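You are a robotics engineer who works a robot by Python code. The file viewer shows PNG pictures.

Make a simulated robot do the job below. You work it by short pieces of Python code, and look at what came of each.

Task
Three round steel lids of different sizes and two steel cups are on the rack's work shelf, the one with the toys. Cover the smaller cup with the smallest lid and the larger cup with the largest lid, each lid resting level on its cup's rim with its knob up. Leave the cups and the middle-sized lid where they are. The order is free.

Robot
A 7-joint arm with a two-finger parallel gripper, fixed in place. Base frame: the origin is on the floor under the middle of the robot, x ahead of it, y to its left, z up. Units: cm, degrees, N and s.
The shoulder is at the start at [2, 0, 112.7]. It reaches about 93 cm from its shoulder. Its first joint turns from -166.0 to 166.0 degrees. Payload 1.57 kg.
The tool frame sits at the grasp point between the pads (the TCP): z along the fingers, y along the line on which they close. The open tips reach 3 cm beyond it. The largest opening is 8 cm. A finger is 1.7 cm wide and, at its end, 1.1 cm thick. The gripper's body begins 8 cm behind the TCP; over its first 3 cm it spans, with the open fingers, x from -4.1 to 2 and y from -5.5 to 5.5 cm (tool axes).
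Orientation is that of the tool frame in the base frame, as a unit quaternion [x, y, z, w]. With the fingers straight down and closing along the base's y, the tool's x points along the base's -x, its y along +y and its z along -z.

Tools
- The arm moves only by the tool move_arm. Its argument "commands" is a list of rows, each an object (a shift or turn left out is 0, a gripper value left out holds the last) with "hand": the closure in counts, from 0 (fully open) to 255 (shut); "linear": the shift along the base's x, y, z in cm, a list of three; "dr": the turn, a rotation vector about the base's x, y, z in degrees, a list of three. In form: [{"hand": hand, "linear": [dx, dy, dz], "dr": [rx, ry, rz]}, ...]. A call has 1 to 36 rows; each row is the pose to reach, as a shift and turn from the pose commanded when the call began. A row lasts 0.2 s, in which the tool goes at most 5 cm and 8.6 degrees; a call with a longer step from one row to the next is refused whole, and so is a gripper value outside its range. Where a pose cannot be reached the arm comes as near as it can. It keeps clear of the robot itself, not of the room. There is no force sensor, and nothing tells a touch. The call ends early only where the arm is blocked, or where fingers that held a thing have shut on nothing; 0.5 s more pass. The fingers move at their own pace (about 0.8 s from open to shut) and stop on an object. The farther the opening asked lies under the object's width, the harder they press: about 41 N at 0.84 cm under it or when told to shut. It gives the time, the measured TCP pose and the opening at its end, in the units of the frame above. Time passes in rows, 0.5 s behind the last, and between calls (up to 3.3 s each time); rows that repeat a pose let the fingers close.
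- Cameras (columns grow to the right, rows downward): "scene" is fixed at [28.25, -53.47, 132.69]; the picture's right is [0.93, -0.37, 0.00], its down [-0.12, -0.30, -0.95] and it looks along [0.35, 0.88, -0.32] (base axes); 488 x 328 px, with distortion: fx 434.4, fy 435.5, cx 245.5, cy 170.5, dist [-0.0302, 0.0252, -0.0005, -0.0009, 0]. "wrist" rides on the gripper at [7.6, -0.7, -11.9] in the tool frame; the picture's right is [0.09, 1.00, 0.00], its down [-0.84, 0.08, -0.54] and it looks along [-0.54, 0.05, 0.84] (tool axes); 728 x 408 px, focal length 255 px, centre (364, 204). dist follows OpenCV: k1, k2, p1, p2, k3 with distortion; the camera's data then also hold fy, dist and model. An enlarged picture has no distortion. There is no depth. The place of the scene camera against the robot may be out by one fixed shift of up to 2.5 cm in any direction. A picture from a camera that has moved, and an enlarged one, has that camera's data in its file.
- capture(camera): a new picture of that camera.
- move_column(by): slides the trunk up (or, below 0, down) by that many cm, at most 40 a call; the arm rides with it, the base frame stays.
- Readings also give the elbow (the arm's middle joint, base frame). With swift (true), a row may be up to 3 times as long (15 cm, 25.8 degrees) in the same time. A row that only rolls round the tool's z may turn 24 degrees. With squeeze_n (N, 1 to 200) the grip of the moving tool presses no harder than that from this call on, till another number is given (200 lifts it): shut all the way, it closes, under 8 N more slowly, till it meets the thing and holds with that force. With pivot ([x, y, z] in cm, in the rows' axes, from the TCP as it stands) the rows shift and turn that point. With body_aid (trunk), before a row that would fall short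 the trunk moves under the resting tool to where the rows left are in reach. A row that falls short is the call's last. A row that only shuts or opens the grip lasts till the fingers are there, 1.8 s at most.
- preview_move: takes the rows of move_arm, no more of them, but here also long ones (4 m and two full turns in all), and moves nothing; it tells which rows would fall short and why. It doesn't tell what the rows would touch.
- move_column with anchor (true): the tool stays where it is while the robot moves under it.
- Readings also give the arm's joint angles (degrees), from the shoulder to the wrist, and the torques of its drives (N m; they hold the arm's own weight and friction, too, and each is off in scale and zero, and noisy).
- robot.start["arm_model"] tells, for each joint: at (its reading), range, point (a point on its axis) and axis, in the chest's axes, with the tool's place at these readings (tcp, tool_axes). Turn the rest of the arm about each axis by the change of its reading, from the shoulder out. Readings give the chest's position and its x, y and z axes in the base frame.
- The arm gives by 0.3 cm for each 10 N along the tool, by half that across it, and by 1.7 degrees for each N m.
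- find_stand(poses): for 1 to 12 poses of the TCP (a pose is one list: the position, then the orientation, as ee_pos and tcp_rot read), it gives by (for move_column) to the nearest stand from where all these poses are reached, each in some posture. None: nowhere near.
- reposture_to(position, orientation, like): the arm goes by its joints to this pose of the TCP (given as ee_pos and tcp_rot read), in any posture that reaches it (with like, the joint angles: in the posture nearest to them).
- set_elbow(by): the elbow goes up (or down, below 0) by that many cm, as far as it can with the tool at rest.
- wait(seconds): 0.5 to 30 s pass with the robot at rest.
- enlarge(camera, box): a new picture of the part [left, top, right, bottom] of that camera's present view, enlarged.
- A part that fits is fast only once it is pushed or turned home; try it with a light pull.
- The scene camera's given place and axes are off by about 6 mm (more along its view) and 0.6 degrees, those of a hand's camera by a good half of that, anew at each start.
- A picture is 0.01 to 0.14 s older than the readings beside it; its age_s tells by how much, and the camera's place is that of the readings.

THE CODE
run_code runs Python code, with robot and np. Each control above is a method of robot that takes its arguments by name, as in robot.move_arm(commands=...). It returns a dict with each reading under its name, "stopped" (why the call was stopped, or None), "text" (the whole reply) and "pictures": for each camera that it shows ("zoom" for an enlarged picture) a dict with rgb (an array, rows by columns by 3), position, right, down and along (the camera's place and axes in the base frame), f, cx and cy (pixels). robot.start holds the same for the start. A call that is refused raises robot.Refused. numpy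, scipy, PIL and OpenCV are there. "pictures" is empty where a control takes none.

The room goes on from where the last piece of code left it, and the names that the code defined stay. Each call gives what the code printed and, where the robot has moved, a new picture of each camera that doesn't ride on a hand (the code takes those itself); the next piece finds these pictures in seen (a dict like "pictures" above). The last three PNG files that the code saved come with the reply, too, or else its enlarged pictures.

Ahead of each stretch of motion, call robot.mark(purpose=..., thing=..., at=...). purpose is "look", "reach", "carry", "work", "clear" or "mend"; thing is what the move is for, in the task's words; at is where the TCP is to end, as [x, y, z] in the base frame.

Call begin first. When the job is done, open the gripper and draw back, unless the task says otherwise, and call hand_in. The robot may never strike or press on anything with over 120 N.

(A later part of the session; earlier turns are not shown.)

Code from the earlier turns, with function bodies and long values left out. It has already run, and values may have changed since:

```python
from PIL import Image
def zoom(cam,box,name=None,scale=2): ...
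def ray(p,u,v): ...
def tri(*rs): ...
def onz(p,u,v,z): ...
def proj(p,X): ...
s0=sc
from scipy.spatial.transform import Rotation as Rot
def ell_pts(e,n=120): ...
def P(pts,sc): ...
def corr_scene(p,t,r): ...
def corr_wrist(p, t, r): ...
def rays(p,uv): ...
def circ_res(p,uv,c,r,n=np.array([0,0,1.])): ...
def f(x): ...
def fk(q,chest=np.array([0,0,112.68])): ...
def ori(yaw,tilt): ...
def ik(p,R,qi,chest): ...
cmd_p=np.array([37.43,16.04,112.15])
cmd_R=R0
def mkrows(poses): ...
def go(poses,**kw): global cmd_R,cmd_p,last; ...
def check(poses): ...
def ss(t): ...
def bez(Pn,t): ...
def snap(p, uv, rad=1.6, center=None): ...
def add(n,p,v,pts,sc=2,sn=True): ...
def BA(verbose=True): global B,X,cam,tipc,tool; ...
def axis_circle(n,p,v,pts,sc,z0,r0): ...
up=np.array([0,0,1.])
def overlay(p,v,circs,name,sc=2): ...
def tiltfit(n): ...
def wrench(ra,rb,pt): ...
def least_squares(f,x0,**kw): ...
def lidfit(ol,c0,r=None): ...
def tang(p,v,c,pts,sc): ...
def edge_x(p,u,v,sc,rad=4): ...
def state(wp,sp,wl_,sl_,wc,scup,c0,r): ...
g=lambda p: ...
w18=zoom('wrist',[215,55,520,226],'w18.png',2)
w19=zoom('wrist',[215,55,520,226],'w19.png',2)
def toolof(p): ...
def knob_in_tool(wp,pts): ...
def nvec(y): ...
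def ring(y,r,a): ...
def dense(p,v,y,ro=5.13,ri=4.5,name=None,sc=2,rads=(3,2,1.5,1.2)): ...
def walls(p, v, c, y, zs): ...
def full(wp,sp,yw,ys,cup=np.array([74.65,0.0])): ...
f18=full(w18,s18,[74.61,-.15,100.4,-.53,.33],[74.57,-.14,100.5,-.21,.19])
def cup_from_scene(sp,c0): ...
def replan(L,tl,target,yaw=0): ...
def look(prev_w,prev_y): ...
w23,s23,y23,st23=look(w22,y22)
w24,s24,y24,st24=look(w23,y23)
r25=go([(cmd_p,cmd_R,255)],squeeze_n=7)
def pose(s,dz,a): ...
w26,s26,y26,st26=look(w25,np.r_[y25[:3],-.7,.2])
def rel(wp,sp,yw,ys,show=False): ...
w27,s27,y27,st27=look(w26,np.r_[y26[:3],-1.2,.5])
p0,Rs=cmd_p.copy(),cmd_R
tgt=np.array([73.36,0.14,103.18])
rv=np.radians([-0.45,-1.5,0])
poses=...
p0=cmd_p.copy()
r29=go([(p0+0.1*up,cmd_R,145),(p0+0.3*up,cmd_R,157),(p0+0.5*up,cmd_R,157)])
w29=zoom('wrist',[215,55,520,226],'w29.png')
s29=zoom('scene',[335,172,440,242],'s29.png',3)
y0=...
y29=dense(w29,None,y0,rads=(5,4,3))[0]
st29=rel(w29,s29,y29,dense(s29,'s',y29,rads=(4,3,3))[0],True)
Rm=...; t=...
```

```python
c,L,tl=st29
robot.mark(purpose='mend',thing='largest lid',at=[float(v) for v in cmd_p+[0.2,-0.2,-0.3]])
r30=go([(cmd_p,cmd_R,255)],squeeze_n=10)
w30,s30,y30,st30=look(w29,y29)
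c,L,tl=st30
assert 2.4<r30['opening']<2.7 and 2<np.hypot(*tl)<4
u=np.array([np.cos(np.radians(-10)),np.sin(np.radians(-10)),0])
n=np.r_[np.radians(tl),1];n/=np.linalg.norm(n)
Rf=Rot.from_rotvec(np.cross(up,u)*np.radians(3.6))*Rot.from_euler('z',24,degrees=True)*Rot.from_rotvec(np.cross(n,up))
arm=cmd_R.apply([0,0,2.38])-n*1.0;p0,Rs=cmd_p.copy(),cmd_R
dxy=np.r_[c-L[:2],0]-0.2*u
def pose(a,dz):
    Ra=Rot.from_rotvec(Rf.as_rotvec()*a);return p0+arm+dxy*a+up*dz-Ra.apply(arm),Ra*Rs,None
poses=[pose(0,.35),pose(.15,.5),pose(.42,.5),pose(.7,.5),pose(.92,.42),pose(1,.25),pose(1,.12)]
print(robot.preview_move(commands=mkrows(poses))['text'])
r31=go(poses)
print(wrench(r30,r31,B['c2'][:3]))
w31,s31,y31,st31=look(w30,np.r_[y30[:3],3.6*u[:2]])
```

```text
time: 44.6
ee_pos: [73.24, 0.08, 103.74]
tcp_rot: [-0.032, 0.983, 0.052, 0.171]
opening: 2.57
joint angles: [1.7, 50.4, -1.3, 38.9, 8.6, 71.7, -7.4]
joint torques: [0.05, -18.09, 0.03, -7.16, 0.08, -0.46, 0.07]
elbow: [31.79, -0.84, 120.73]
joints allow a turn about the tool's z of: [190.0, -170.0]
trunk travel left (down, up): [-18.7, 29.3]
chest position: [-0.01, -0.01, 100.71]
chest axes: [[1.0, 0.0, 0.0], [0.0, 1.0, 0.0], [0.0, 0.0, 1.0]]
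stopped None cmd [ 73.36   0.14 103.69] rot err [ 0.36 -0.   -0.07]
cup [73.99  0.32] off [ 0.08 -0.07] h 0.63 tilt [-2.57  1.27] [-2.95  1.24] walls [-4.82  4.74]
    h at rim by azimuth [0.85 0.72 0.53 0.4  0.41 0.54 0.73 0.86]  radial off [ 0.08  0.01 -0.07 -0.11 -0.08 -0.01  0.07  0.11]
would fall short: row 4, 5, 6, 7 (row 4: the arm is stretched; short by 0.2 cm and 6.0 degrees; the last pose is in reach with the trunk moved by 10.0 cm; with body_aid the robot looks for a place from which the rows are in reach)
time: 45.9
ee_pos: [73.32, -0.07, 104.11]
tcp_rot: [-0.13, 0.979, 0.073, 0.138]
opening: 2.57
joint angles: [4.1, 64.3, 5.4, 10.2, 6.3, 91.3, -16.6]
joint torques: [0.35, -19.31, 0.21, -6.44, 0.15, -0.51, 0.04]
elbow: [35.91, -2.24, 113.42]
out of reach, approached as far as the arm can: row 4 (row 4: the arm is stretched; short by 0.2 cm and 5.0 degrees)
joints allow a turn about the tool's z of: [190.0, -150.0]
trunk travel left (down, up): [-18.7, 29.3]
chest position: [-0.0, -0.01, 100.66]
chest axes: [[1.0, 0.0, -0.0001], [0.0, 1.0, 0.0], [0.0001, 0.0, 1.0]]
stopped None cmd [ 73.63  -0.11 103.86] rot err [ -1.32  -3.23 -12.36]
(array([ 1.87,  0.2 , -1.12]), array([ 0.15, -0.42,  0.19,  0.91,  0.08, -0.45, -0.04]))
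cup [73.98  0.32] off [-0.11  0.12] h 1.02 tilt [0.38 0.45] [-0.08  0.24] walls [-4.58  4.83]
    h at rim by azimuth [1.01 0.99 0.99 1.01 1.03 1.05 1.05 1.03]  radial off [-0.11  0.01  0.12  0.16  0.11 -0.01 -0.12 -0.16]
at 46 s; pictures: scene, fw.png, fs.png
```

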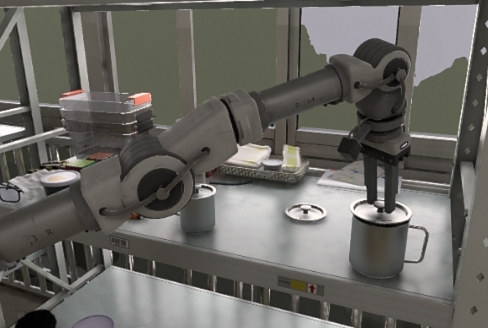

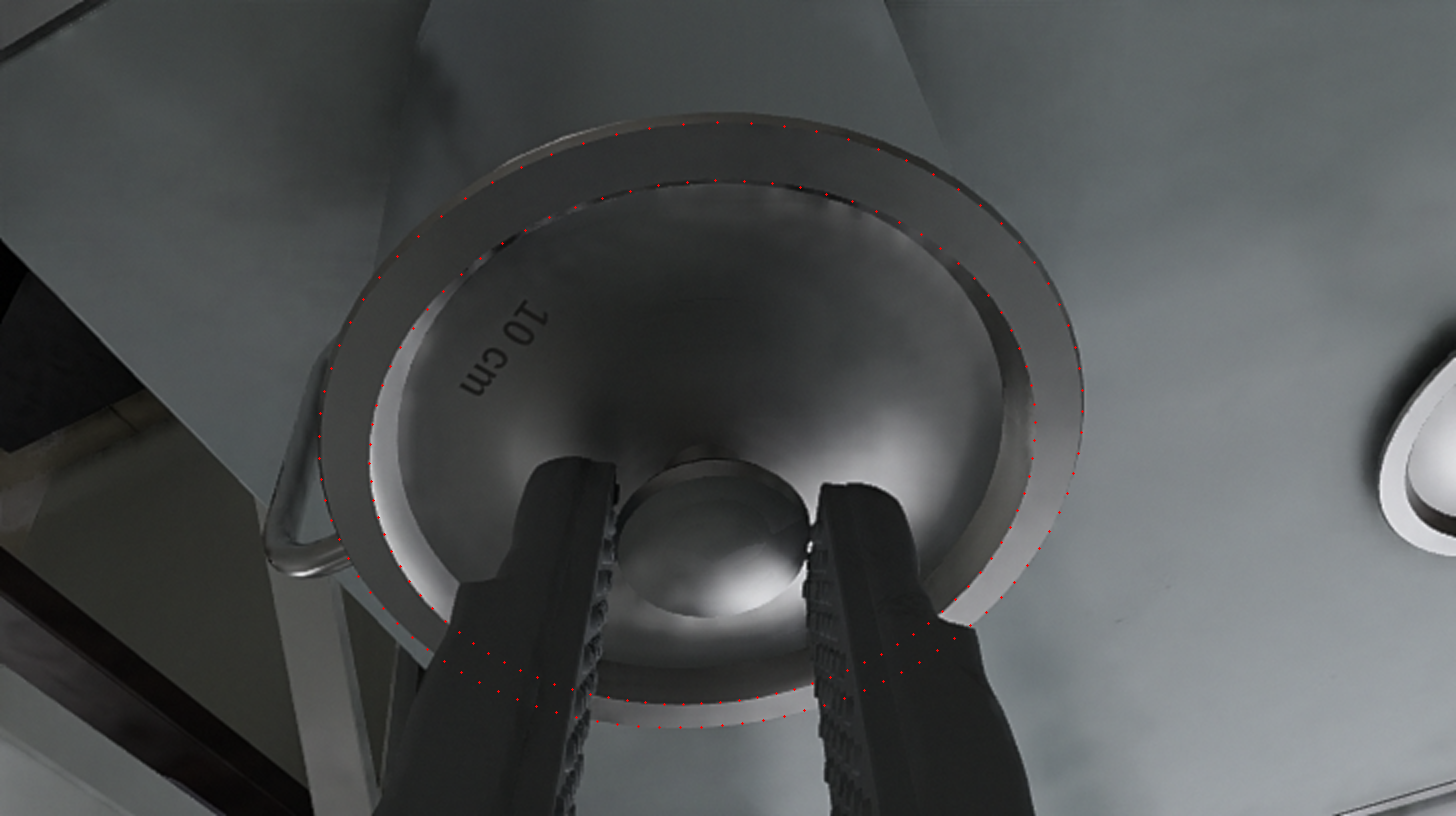

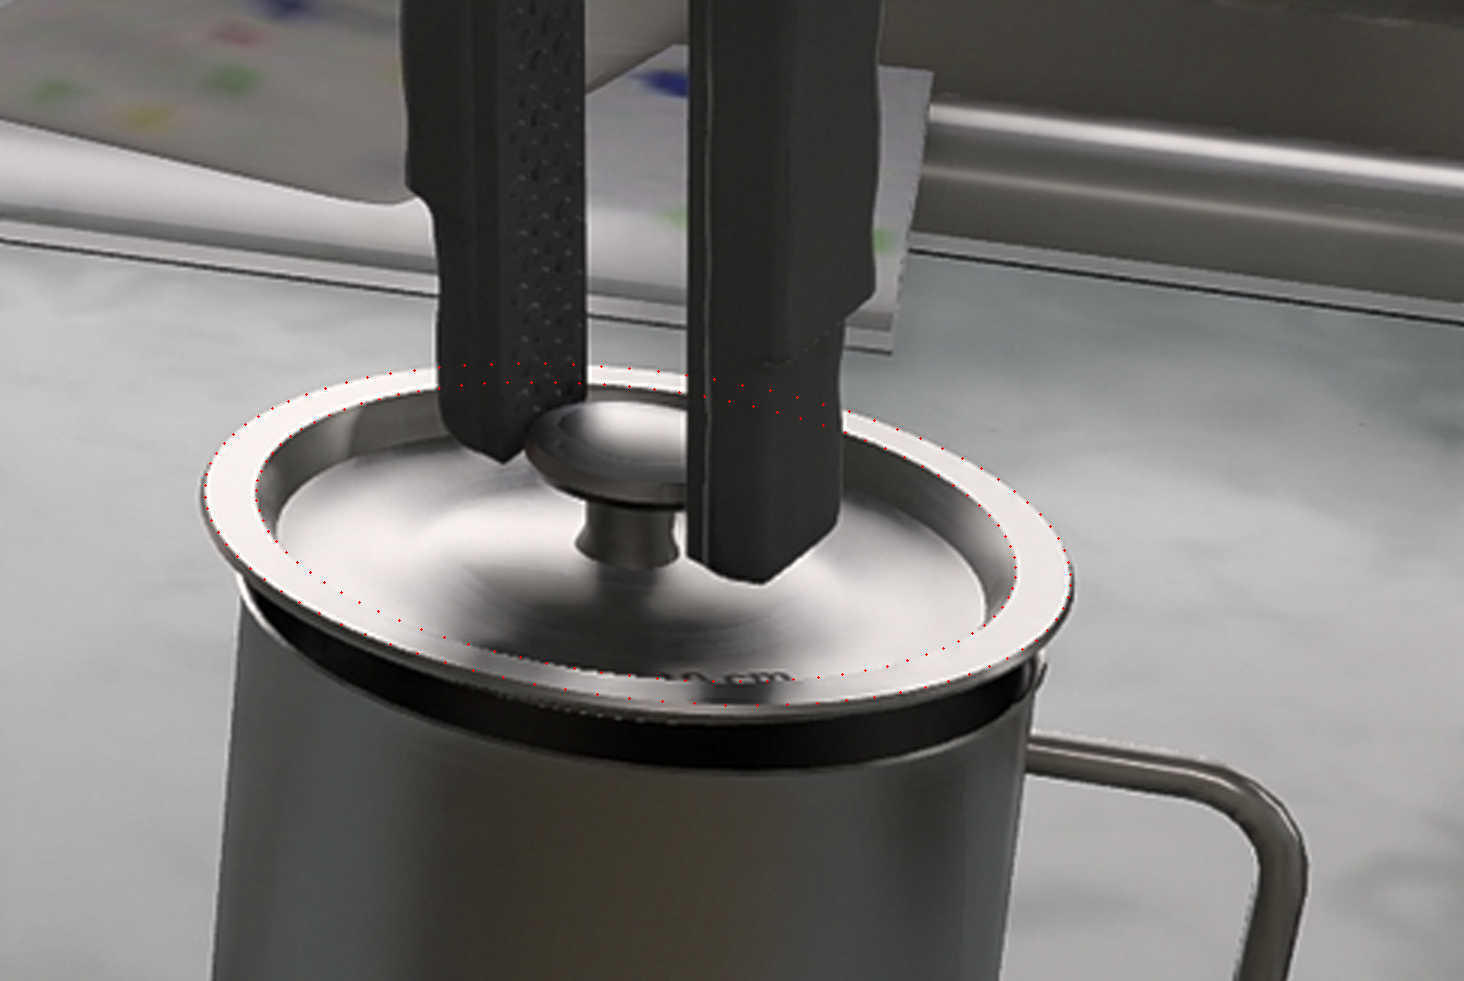

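```python
print(robot.preview_move(commands=[{'linear':[0,0,0]}])['text'])
cmd_p=np.array(r31['ee_pos']);cmd_R=Rot.from_quat(r31['tcp_rot'])
print(cmd_R.apply([0,0,1]))
c,L,tl=st31
az=80
u=np.array([np.cos(np.radians(az)),np.sin(np.radians(az)),0])
n=np.r_[np.radians(tl),1];n/=np.linalg.norm(n)
Rf=Rot.from_rotvec(np.cross(up,u)*np.radians(3.6))*Rot.from_euler('z',-20,degrees=True)*Rot.from_rotvec(np.cross(n,up))
arm=cmd_R.apply([0,0,2.38])-n*1.0;p0,Rs=cmd_p.copy(),cmd_R
dxy=np.r_[c-L[:2],0]-0.15*u
def pose(a,dz):
    Ra=Rot.from_rotvec(Rf.as_rotvec()*a);return p0+arm+dxy*a+up*dz-Ra.apply(arm),Ra*Rs,None
poses=[pose(.15,0),pose(.45,0),pose(.75,-.02),pose(.95,-.12),pose(1,-.26)]
print(robot.preview_move(commands=mkrows(poses))['text'])
for p,R,_ in [(p0,Rs,0)]+poses: print(np.linalg.norm(p-R.apply([0,0,22.5])-[2,0,100.7]))
```

```text
every row is in reach
[ 0.25  0.18 -0.95]
every row is in reach
70.31676645339941
70.09547495636208
69.73887547415079
69.49461299983574
69.36925375872626
69.30559102106047
at 46 s; pictures: scene
```

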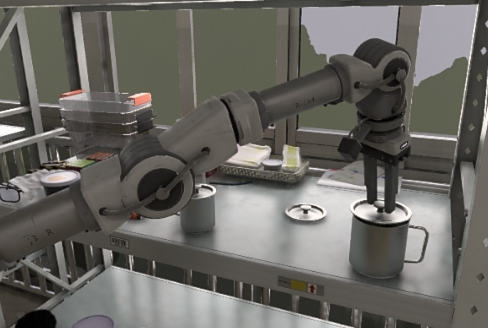

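```python
robot.mark(purpose='mend',thing='largest lid',at=[float(v) for v in poses[-1][0]])
r32=go(poses)
print(wrench(r30,r32,B['c2'][:3]))
w32,s32,y32,st32=look(w31,np.r_[y31[:3],3.6*u[:2]])
```

```text
time: 47.4
ee_pos: [73.34, 0.02, 103.95]
tcp_rot: [0.039, 0.988, 0.023, 0.148]
opening: 2.57
joint angles: [-1.2, 54.1, -6.6, 31.1, 8.0, 77.9, 2.2]
joint torques: [-0.34, -19.09, -0.6, -6.87, -0.08, -0.55, 0.1]
elbow: [33.18, 0.36, 119.04]
joints allow a turn about the tool's z of: [170.0, -180.0]
trunk travel left (down, up): [-18.7, 29.3]
chest position: [-0.02, -0.01, 100.7]
chest axes: [[1.0, 0.0, 0.0001], [0.0, 1.0, 0.0], [-0.0001, 0.0, 1.0]]
stopped None cmd [ 73.31   0.08 103.86] rot err [ 0.4  -0.18 -0.08]
(array([ 1.38,  0.05, -1.08]), array([-0.43, -0.22, -0.59,  0.47, -0.14, -0.35,  0.03]))
cup [73.99  0.32] off [ 0.04 -0.18] h 0.68 tilt [0.58 3.4 ] [0.31 3.32] walls [-4.92  4.5 ]
    h at rim by azimuth [0.64 0.46 0.41 0.51 0.72 0.9  0.95 0.85]  radial off [ 0.04 -0.1  -0.18 -0.16 -0.04  0.1   0.18  0.16]
at 47 s; pictures: scene, fw.png, fs.png
```

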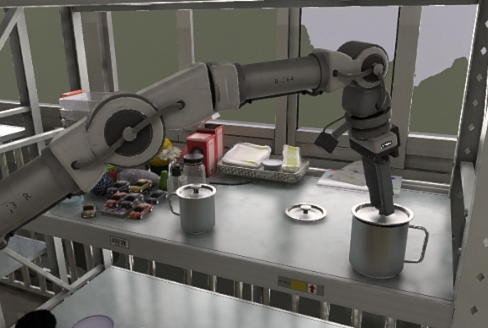

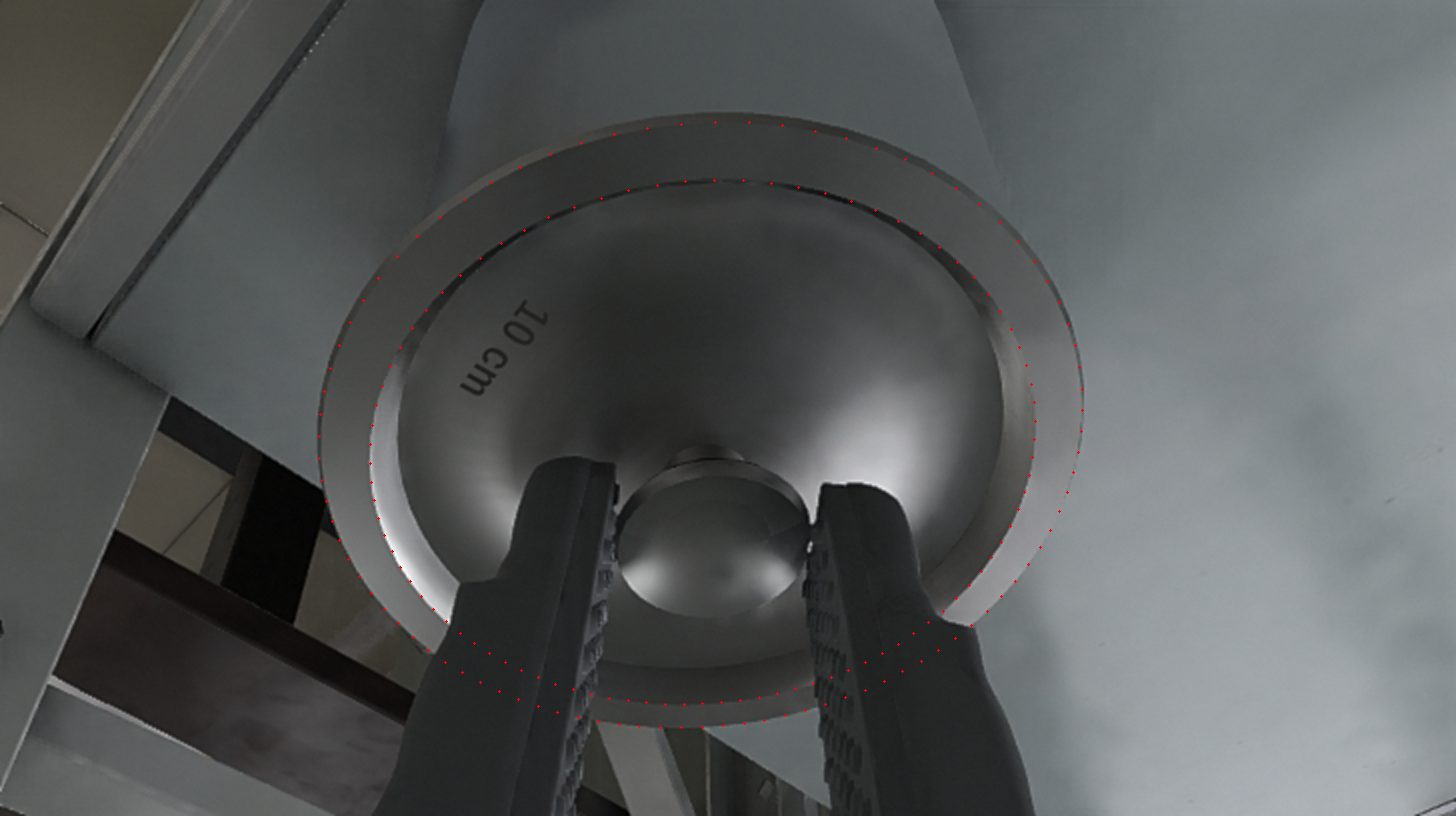

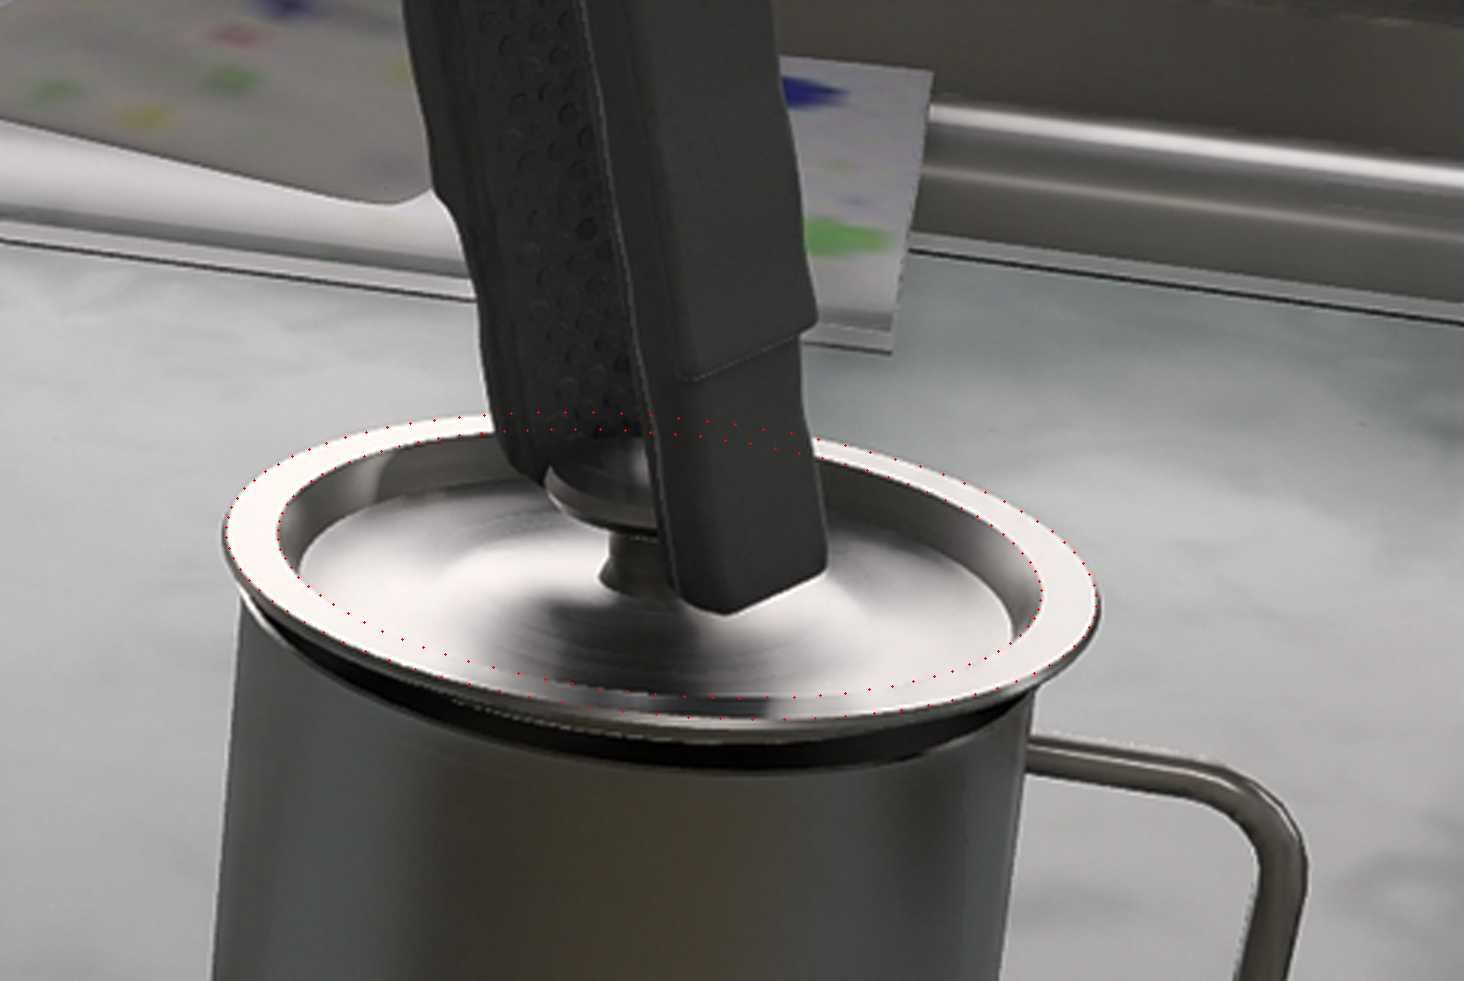

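```python
c,L,tl=st32
u=np.array([0.,1,0])
n=np.r_[np.radians(tl),1];n/=np.linalg.norm(n);rv=np.cross(n,up)
arm=cmd_R.apply([0,0,2.38])-n*1.0;p0,Rs=cmd_p.copy(),cmd_R
def pose(s,dz,a):
    Ra=Rot.from_rotvec(rv*a);return p0+arm+u*s+up*dz-Ra.apply(arm),Ra*Rs,None
poses=[pose(.15,.02,0),pose(.30,.02,0),pose(.36,-.05,.2),pose(.40,-.16,.55),pose(.43,-.28,.85),pose(.45,-.38,1)]
assert robot.preview_move(commands=mkrows(poses))['text'].startswith('every')
robot.mark(purpose='mend',thing='largest lid',at=[float(v) for v in poses[-1][0]])
r33=go(poses)
print(wrench(r32,r33,B['c2'][:3]))
w33,s33,y33,st33=look(w32,np.r_[y32[:3],0,.8])
```

```text
time: 49.0
ee_pos: [73.29, 0.28, 103.82]
tcp_rot: [0.043, 0.986, 0.052, 0.151]
opening: 2.57
joint angles: [0.0, 53.0, -4.9, 33.5, 10.1, 76.3, 1.7]
joint torques: [0.39, -16.32, -0.02, -5.66, 0.07, -0.11, 0.06]
elbow: [32.88, -0.26, 119.65]
joints allow a turn about the tool's z of: [180.0, -180.0]
trunk travel left (down, up): [-18.7, 29.3]
chest position: [-0.02, -0.01, 100.71]
chest axes: [[1.0, 0.0, 0.0002], [0.0, 1.0, 0.0001], [-0.0002, -0.0001, 1.0]]
stopped None cmd [ 73.29   0.33 103.47] rot err [ 0.38 -0.23 -0.07]
(array([-0.26,  0.26,  3.62]), array([ 0.54,  0.13,  0.7 , -0.26,  0.29,  0.21, -0.05]))
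cup [73.94  0.55] off [ 0.02 -0.01] h 0.67 tilt [-0.02  0.52] [-0.44  0.37] walls [-4.75  4.71]
    h at rim by azimuth [0.69 0.65 0.63 0.63 0.65 0.68 0.7  0.71]  radial off [ 0.02  0.   -0.01 -0.02 -0.02 -0.    0.01  0.02]
at 49 s; pictures: scene, fw.png, fs.png
```

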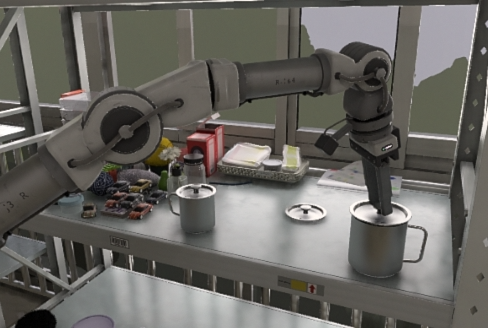

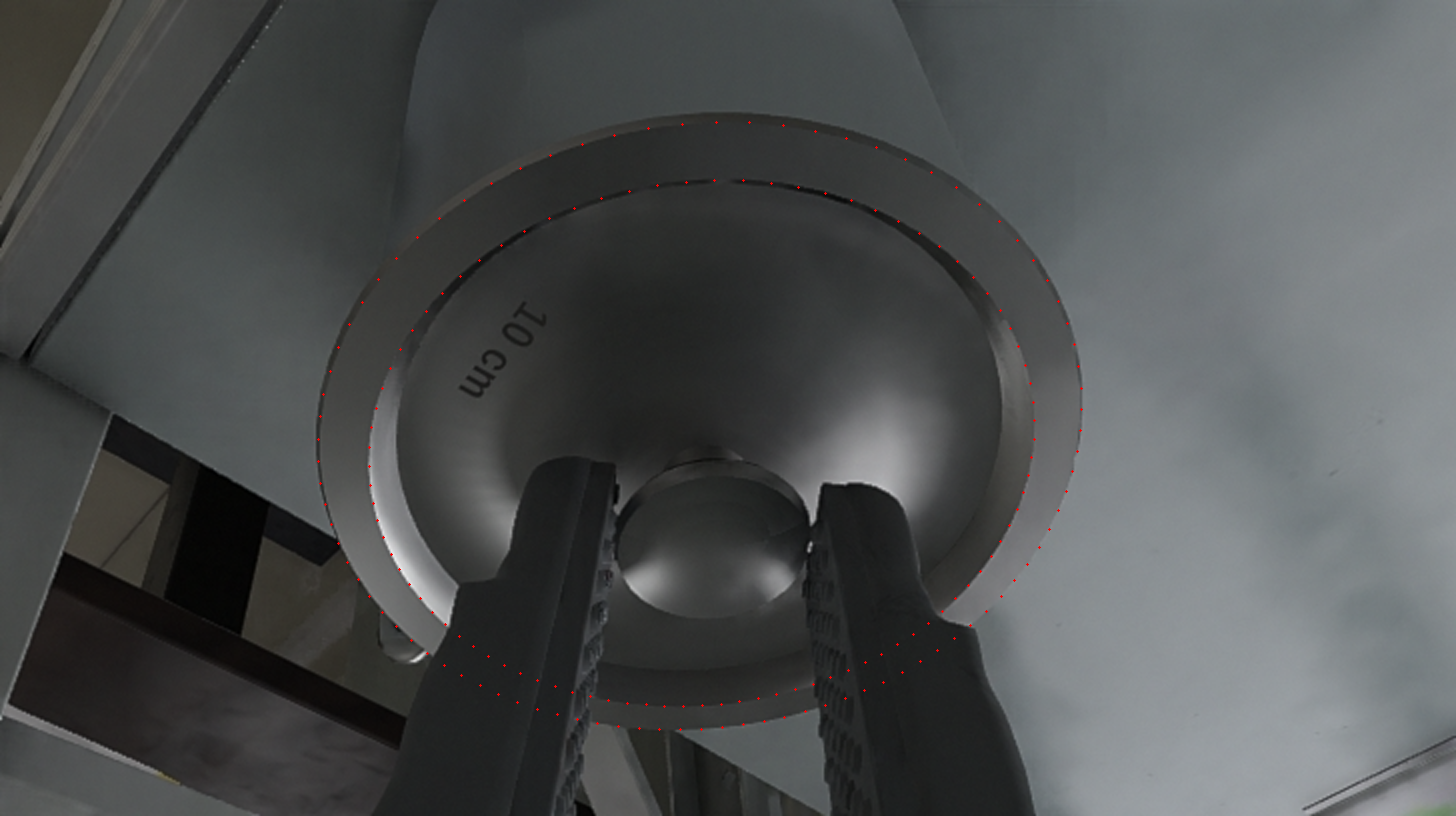

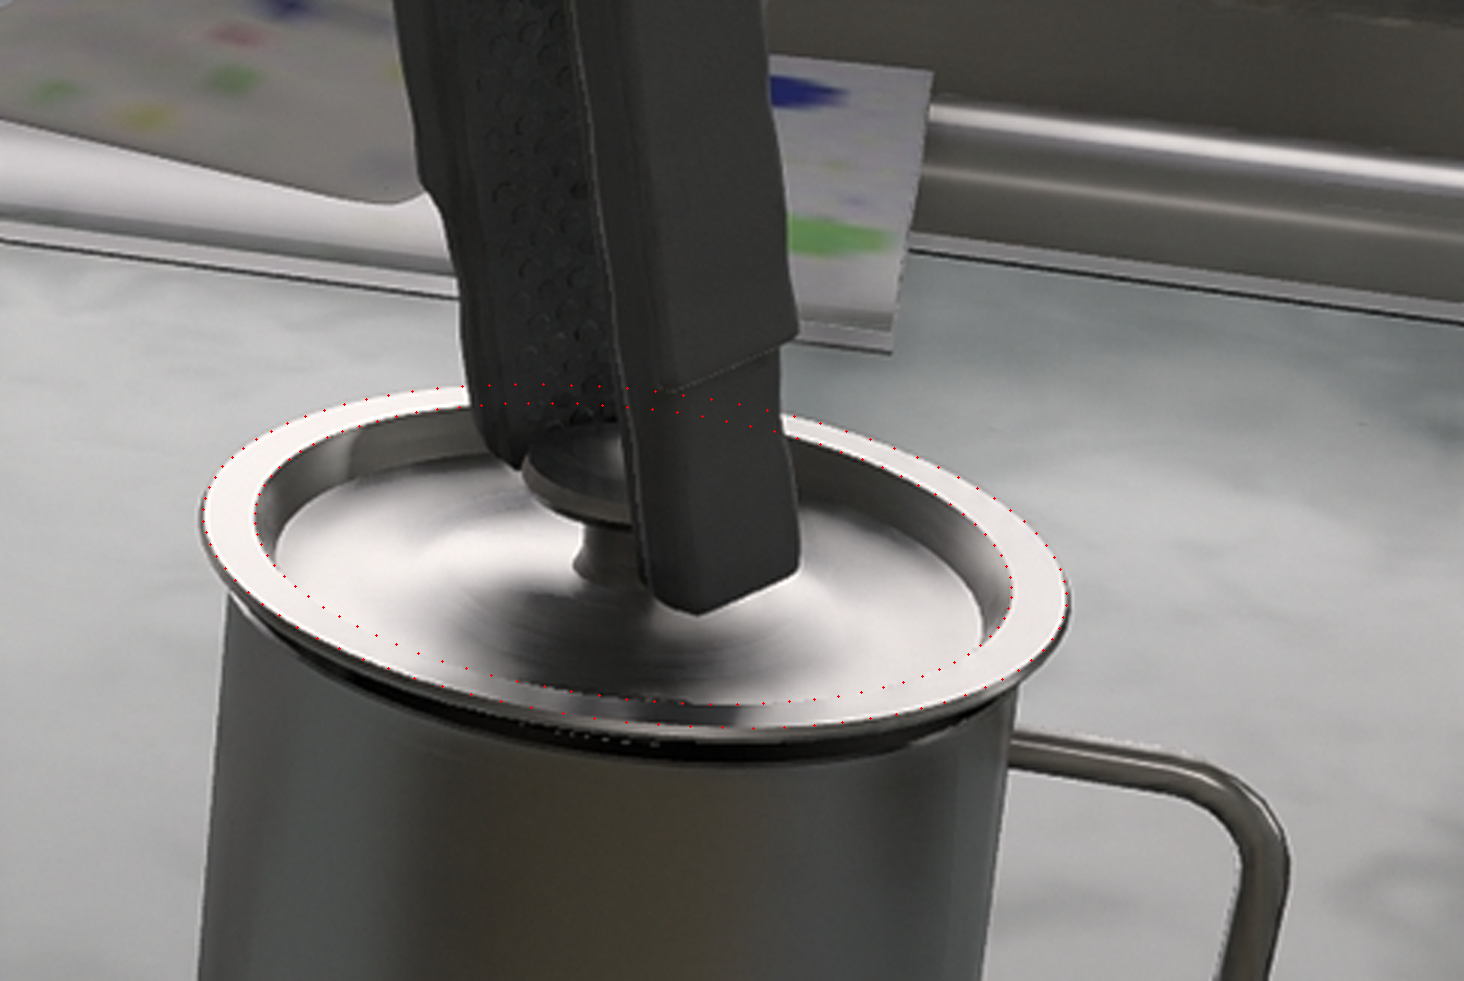

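```python
p0=cmd_p.copy()
robot.mark(purpose='clear',thing='largest lid',at=[float(v) for v in p0+0.5*up])
r34=go([(p0+0.15*up,cmd_R,None),(p0+0.2*up,cmd_R,160),(p0+0.25*up,cmd_R,150),(p0+0.5*up,cmd_R,120)])
w34,s34,y34,st34=look(w33,np.r_[y33[:3],-.8,1.0])
```

```text
time: 50.3
ee_pos: [73.24, 0.49, 103.96]
tcp_rot: [0.043, 0.986, 0.052, 0.151]
opening: 4.27
joint angles: [-0.1, 53.2, -4.9, 32.7, 10.1, 76.8, 1.9]
joint torques: [0.2, -18.03, -0.21, -7.15, 0.04, -0.35, 0.08]
elbow: [32.8, -0.24, 119.69]
joints allow a turn about the tool's z of: [180.0, -180.0]
trunk travel left (down, up): [-18.7, 29.3]
chest position: [-0.01, -0.01, 100.7]
chest axes: [[1.0, 0.0, 0.0], [0.0, 1.0, 0.0], [0.0, 0.0, 1.0]]
stopped None cmd [ 73.29   0.33 103.97] rot err [ 0.38 -0.23 -0.07]
cup [73.95  0.59] off [ 0.02 -0.01] h 0.59 tilt [-1.29  2.31] [-1.87  2.12] walls [-4.75  4.72]
    h at rim by azimuth [0.72 0.55 0.41 0.37 0.46 0.63 0.77 0.81]  radial off [ 0.02  0.   -0.01 -0.02 -0.02 -0.    0.01  0.02]
at 50 s; pictures: scene, fw.png, fs.png
```

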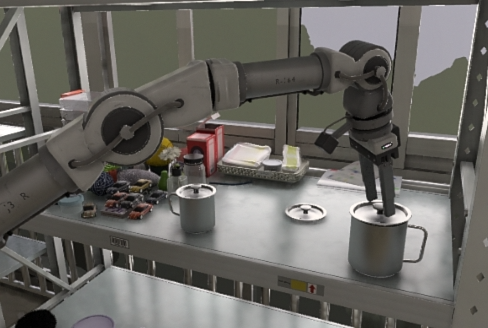

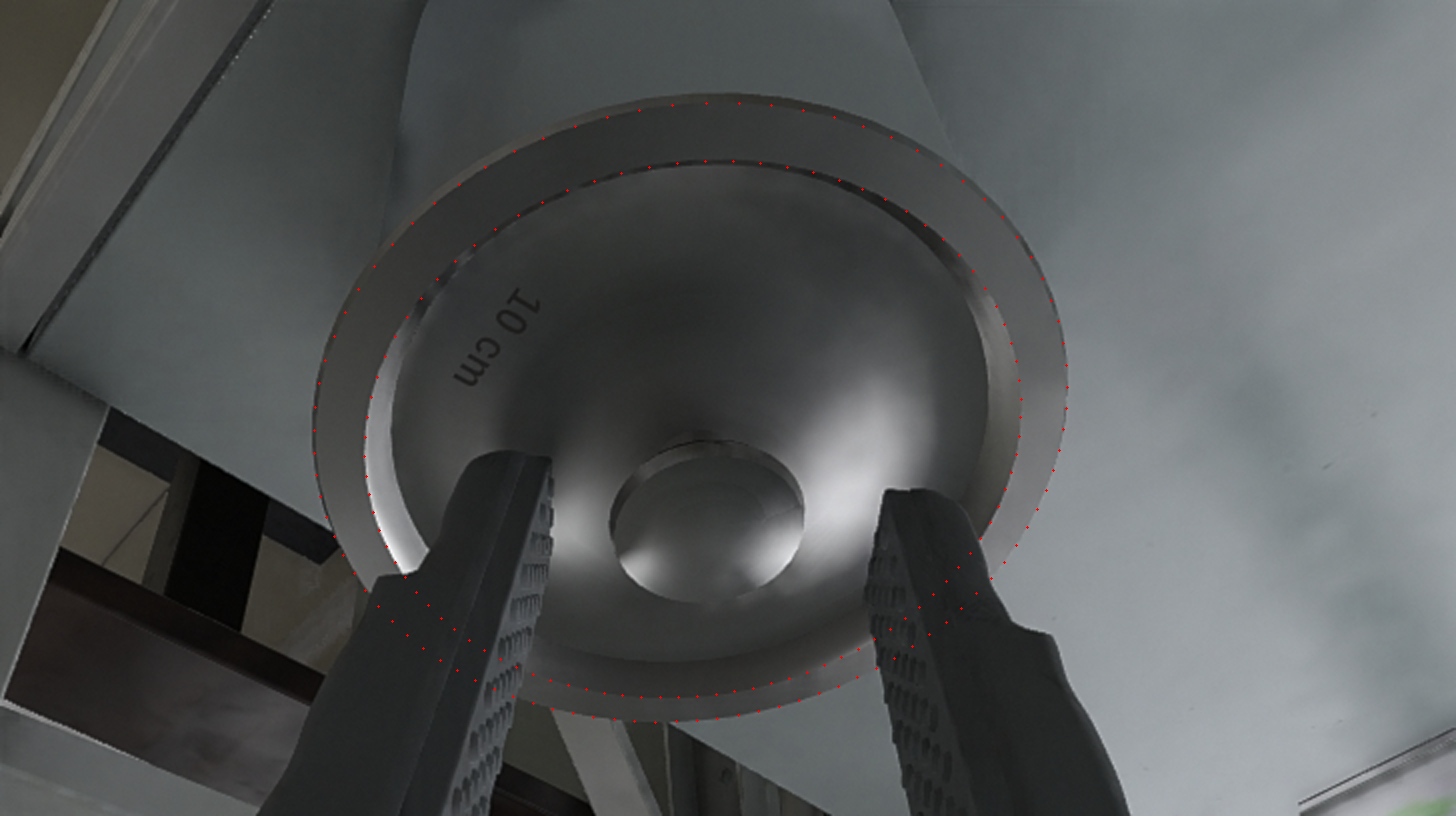

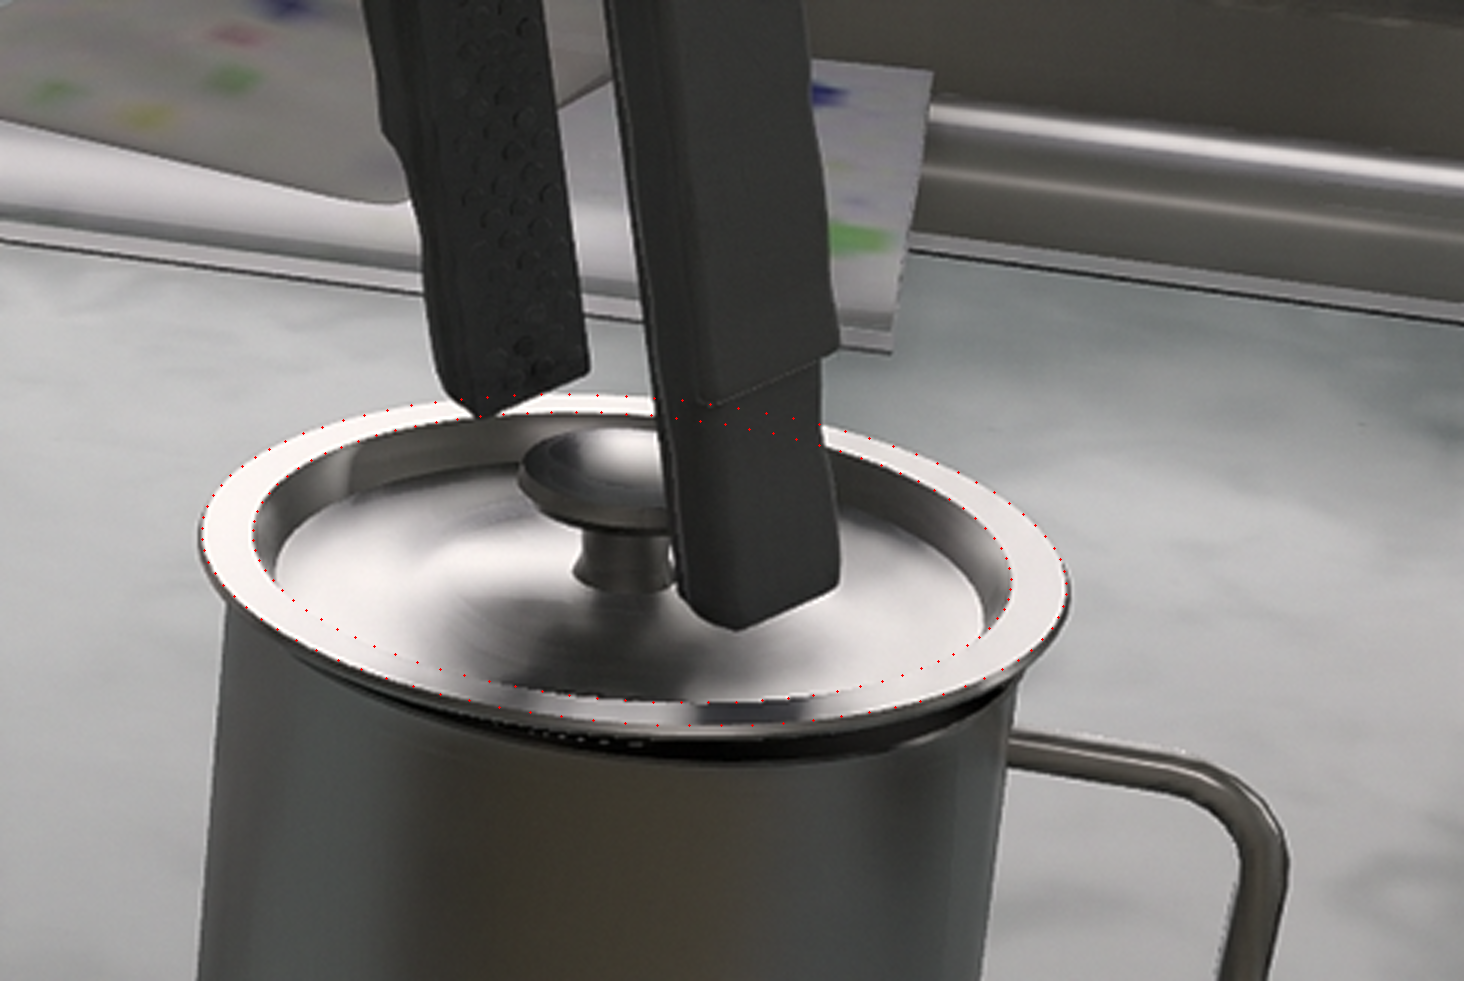

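```python
p0,Rs=cmd_p.copy(),cmd_R;end=np.array([55,0,108.]);rv=(ori(-3,25)*Rs.inv()).as_rotvec();N=11
poses=[(bez([p0,p0+[-1.2,-.3,3.2],p0+[-8,-.3,3.6],end],ss(i/N)),Rot.from_rotvec(rv*ss(i/N/.7))*Rs,120*(1-ss((i/N-.3)/.5))) for i in range(1,N+1)]
check(poses);t=robot.preview_move(commands=mkrows(poses))['text'];print(t);assert t.startswith('every')
robot.mark(purpose='clear',thing='largest lid',at=[float(v) for v in end])
r35=go(poses)
e1=zoom('scene',[335,172,440,242]);e2=zoom('scene',[156,170,238,225])
print('large',dense(e1,'s',np.r_[st34[1],st34[2]]),'small',dense(e2,'s',[48.56,27.25,98.3,.15,.04],ro=4.13,ri=3.5))
e=zoom('scene',[160,140,440,310],'e.png',3)
fin=robot.capture(camera='scene')['pictures']['scene']
g=lambda p:p['rgb'].astype(float).mean(2)
Image.fromarray(np.dstack([g(fin),g(s0),g(s0)]).astype(np.uint8)).resize((1464,984),Image.LANCZOS).save('diff.png')
```

```text
[ 73.19   0.31 104.19] step 0.2 0.5 tip [ 74.11   0.55 101.34] cam [ 61.3   -0.61 113.99] beam 8.6
[ 72.85   0.26 104.74] step 0.7 1.2 tip [ 73.81   0.46 101.91] cam [ 60.8   -0.54 114.37] beam 8.1
[ 72.08   0.2  105.46] step 1.0 1.7 tip [ 73.1    0.34 102.64] cam [ 59.82  -0.43 114.82] beam 7.5
[ 70.75   0.14 106.17] step 1.5 2.0 tip [ 71.84   0.22 103.38] cam [ 58.25  -0.31 115.23] beam 7.0
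[ 68.77   0.09 106.78] step 2.1 1.9 tip [ 69.93   0.11 104.01] cam [ 56.05  -0.18 115.53] beam 6.7
[ 66.21   0.05 107.23] step 2.6 1.6 tip [ 67.43   0.02 104.49] cam [ 53.31  -0.07 115.72] beam 7.1
[ 63.27   0.03 107.54] step 3.0 1.0 tip [ 64.53  -0.03 104.82] cam [ 50.26  -0.01 115.86] beam 8.2
[ 60.27   0.02 107.75] step 3.0 0.2 tip [ 61.54  -0.05 105.03] cam [ 47.24  -0.   116.02] beam 9.6
[ 57.61   0.01 107.89] step 2.7 0.0 tip [ 58.87  -0.06 105.17] cam [ 44.57  -0.01 116.16] beam 11.1
[ 55.71   0.   107.97] step 1.9 0.0 tip [ 56.98  -0.06 105.25] cam [ 42.68  -0.02 116.24] beam 12.2
[ 55.   0. 108.] step 0.7 0.0 tip [ 56.27  -0.07 105.28] cam [ 41.96  -0.02 116.27] beam 12.6
every row is in reach
time: 52.9
ee_pos: [54.86, 0.07, 108.15]
tcp_rot: [0.025, 0.975, -0.004, 0.219]
opening: 7.81
joint angles: [-8.1, 10.4, -8.6, 97.3, 0.9, 47.2, 2.4]
joint torques: [0.11, -9.4, -0.1, -7.36, -0.05, -0.51, 0.05]
elbow: [11.75, 1.0, 135.33]
joints allow a turn about the tool's z of: [180.0, -180.0]
trunk travel left (down, up): [-18.7, 29.3]
chest position: [-0.01, -0.01, 100.7]
chest axes: [[1.0, 0.0, 0.0], [0.0, 1.0, 0.0], [0.0, 0.0, 1.0]]
stopped None cmd [ 55.   0. 108.] rot err [ 0.16 -0.32  0.1 ]
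large (array([ 73.84,   0.42, 100.51,  -1.88,   2.12]), np.float64(0.08), 332) small (array([48.55, 27.24, 98.31,  0.02,  0.07]), np.float64(0.09), 325)
at 53 s; pictures: scene, e.png, diff.png
```

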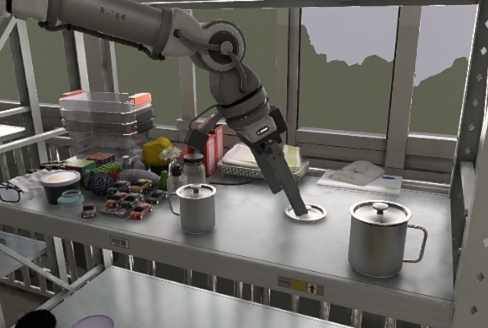

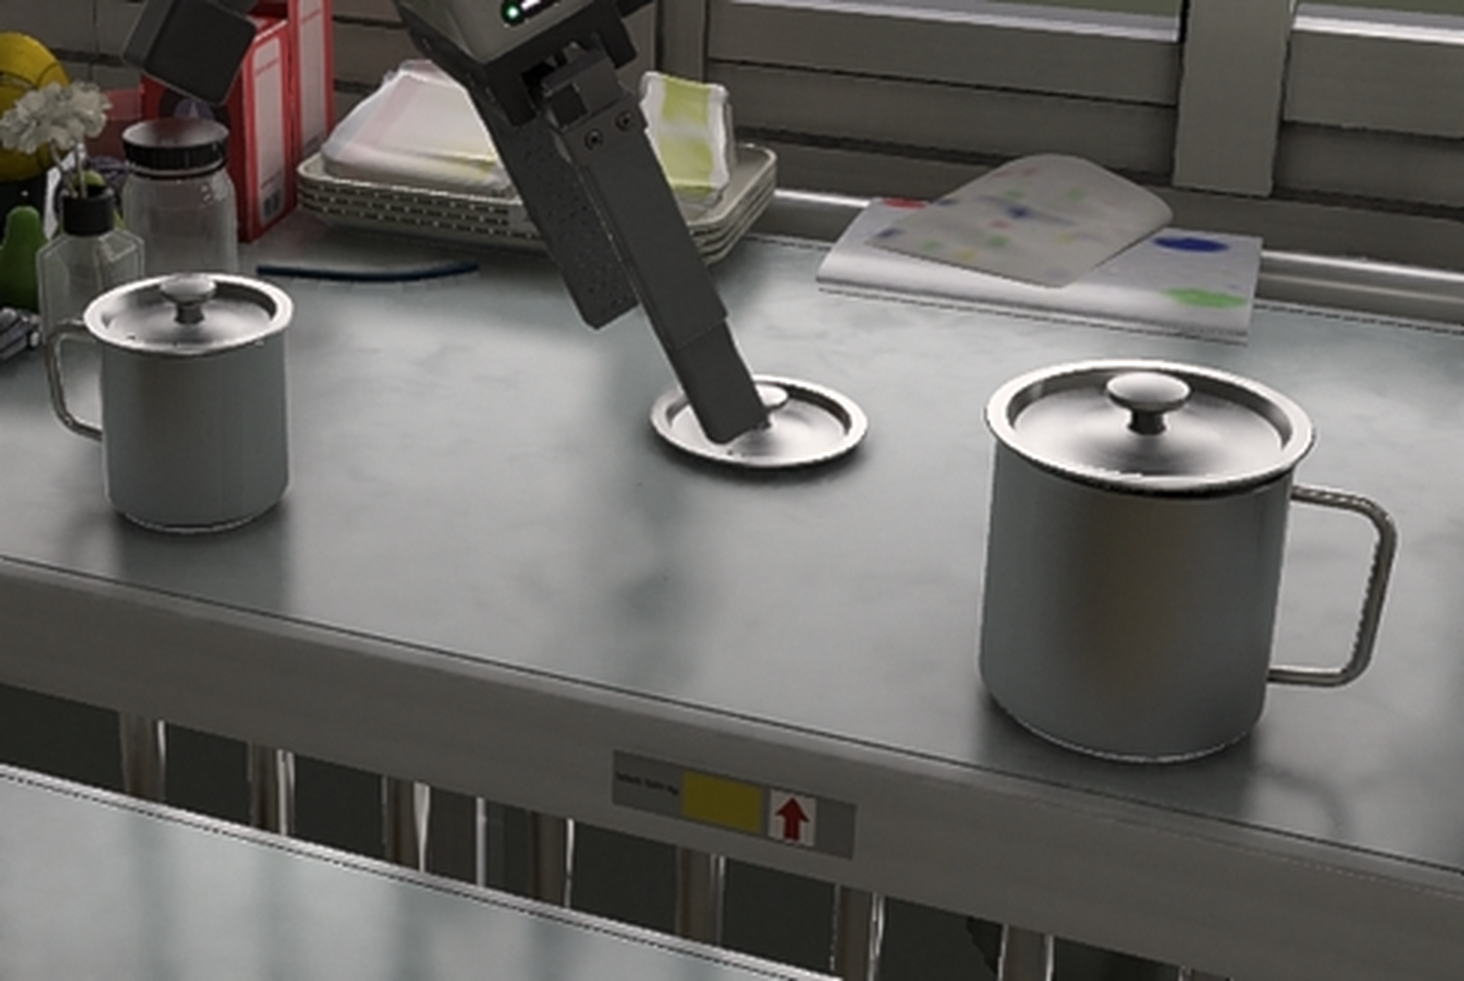

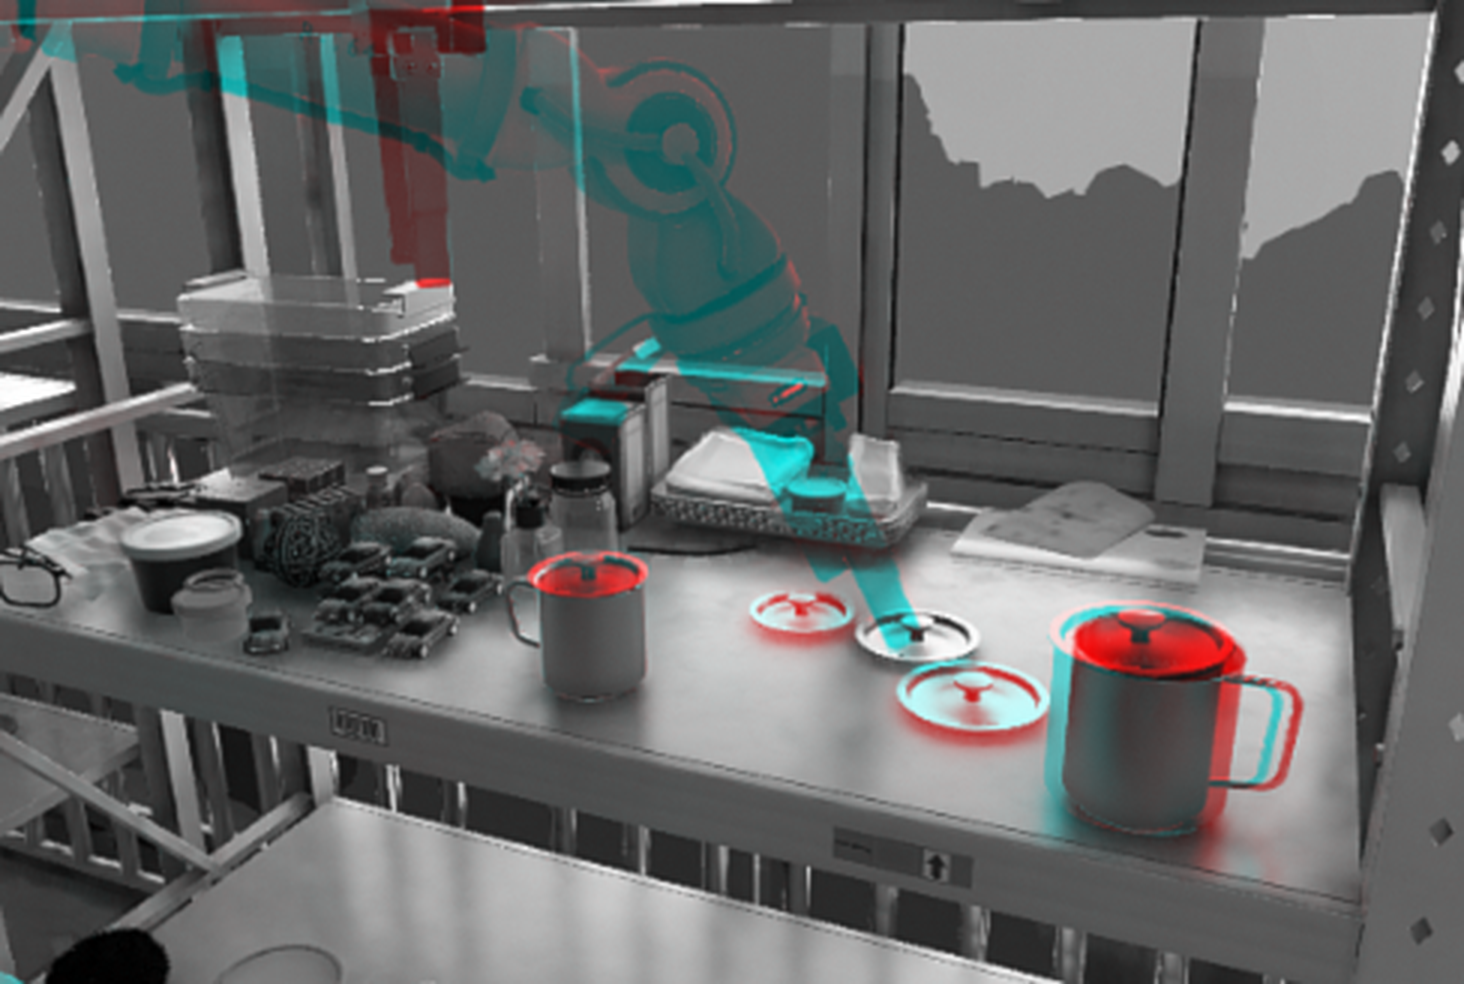

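Request:
hand_in()

```text
Handed in.
```

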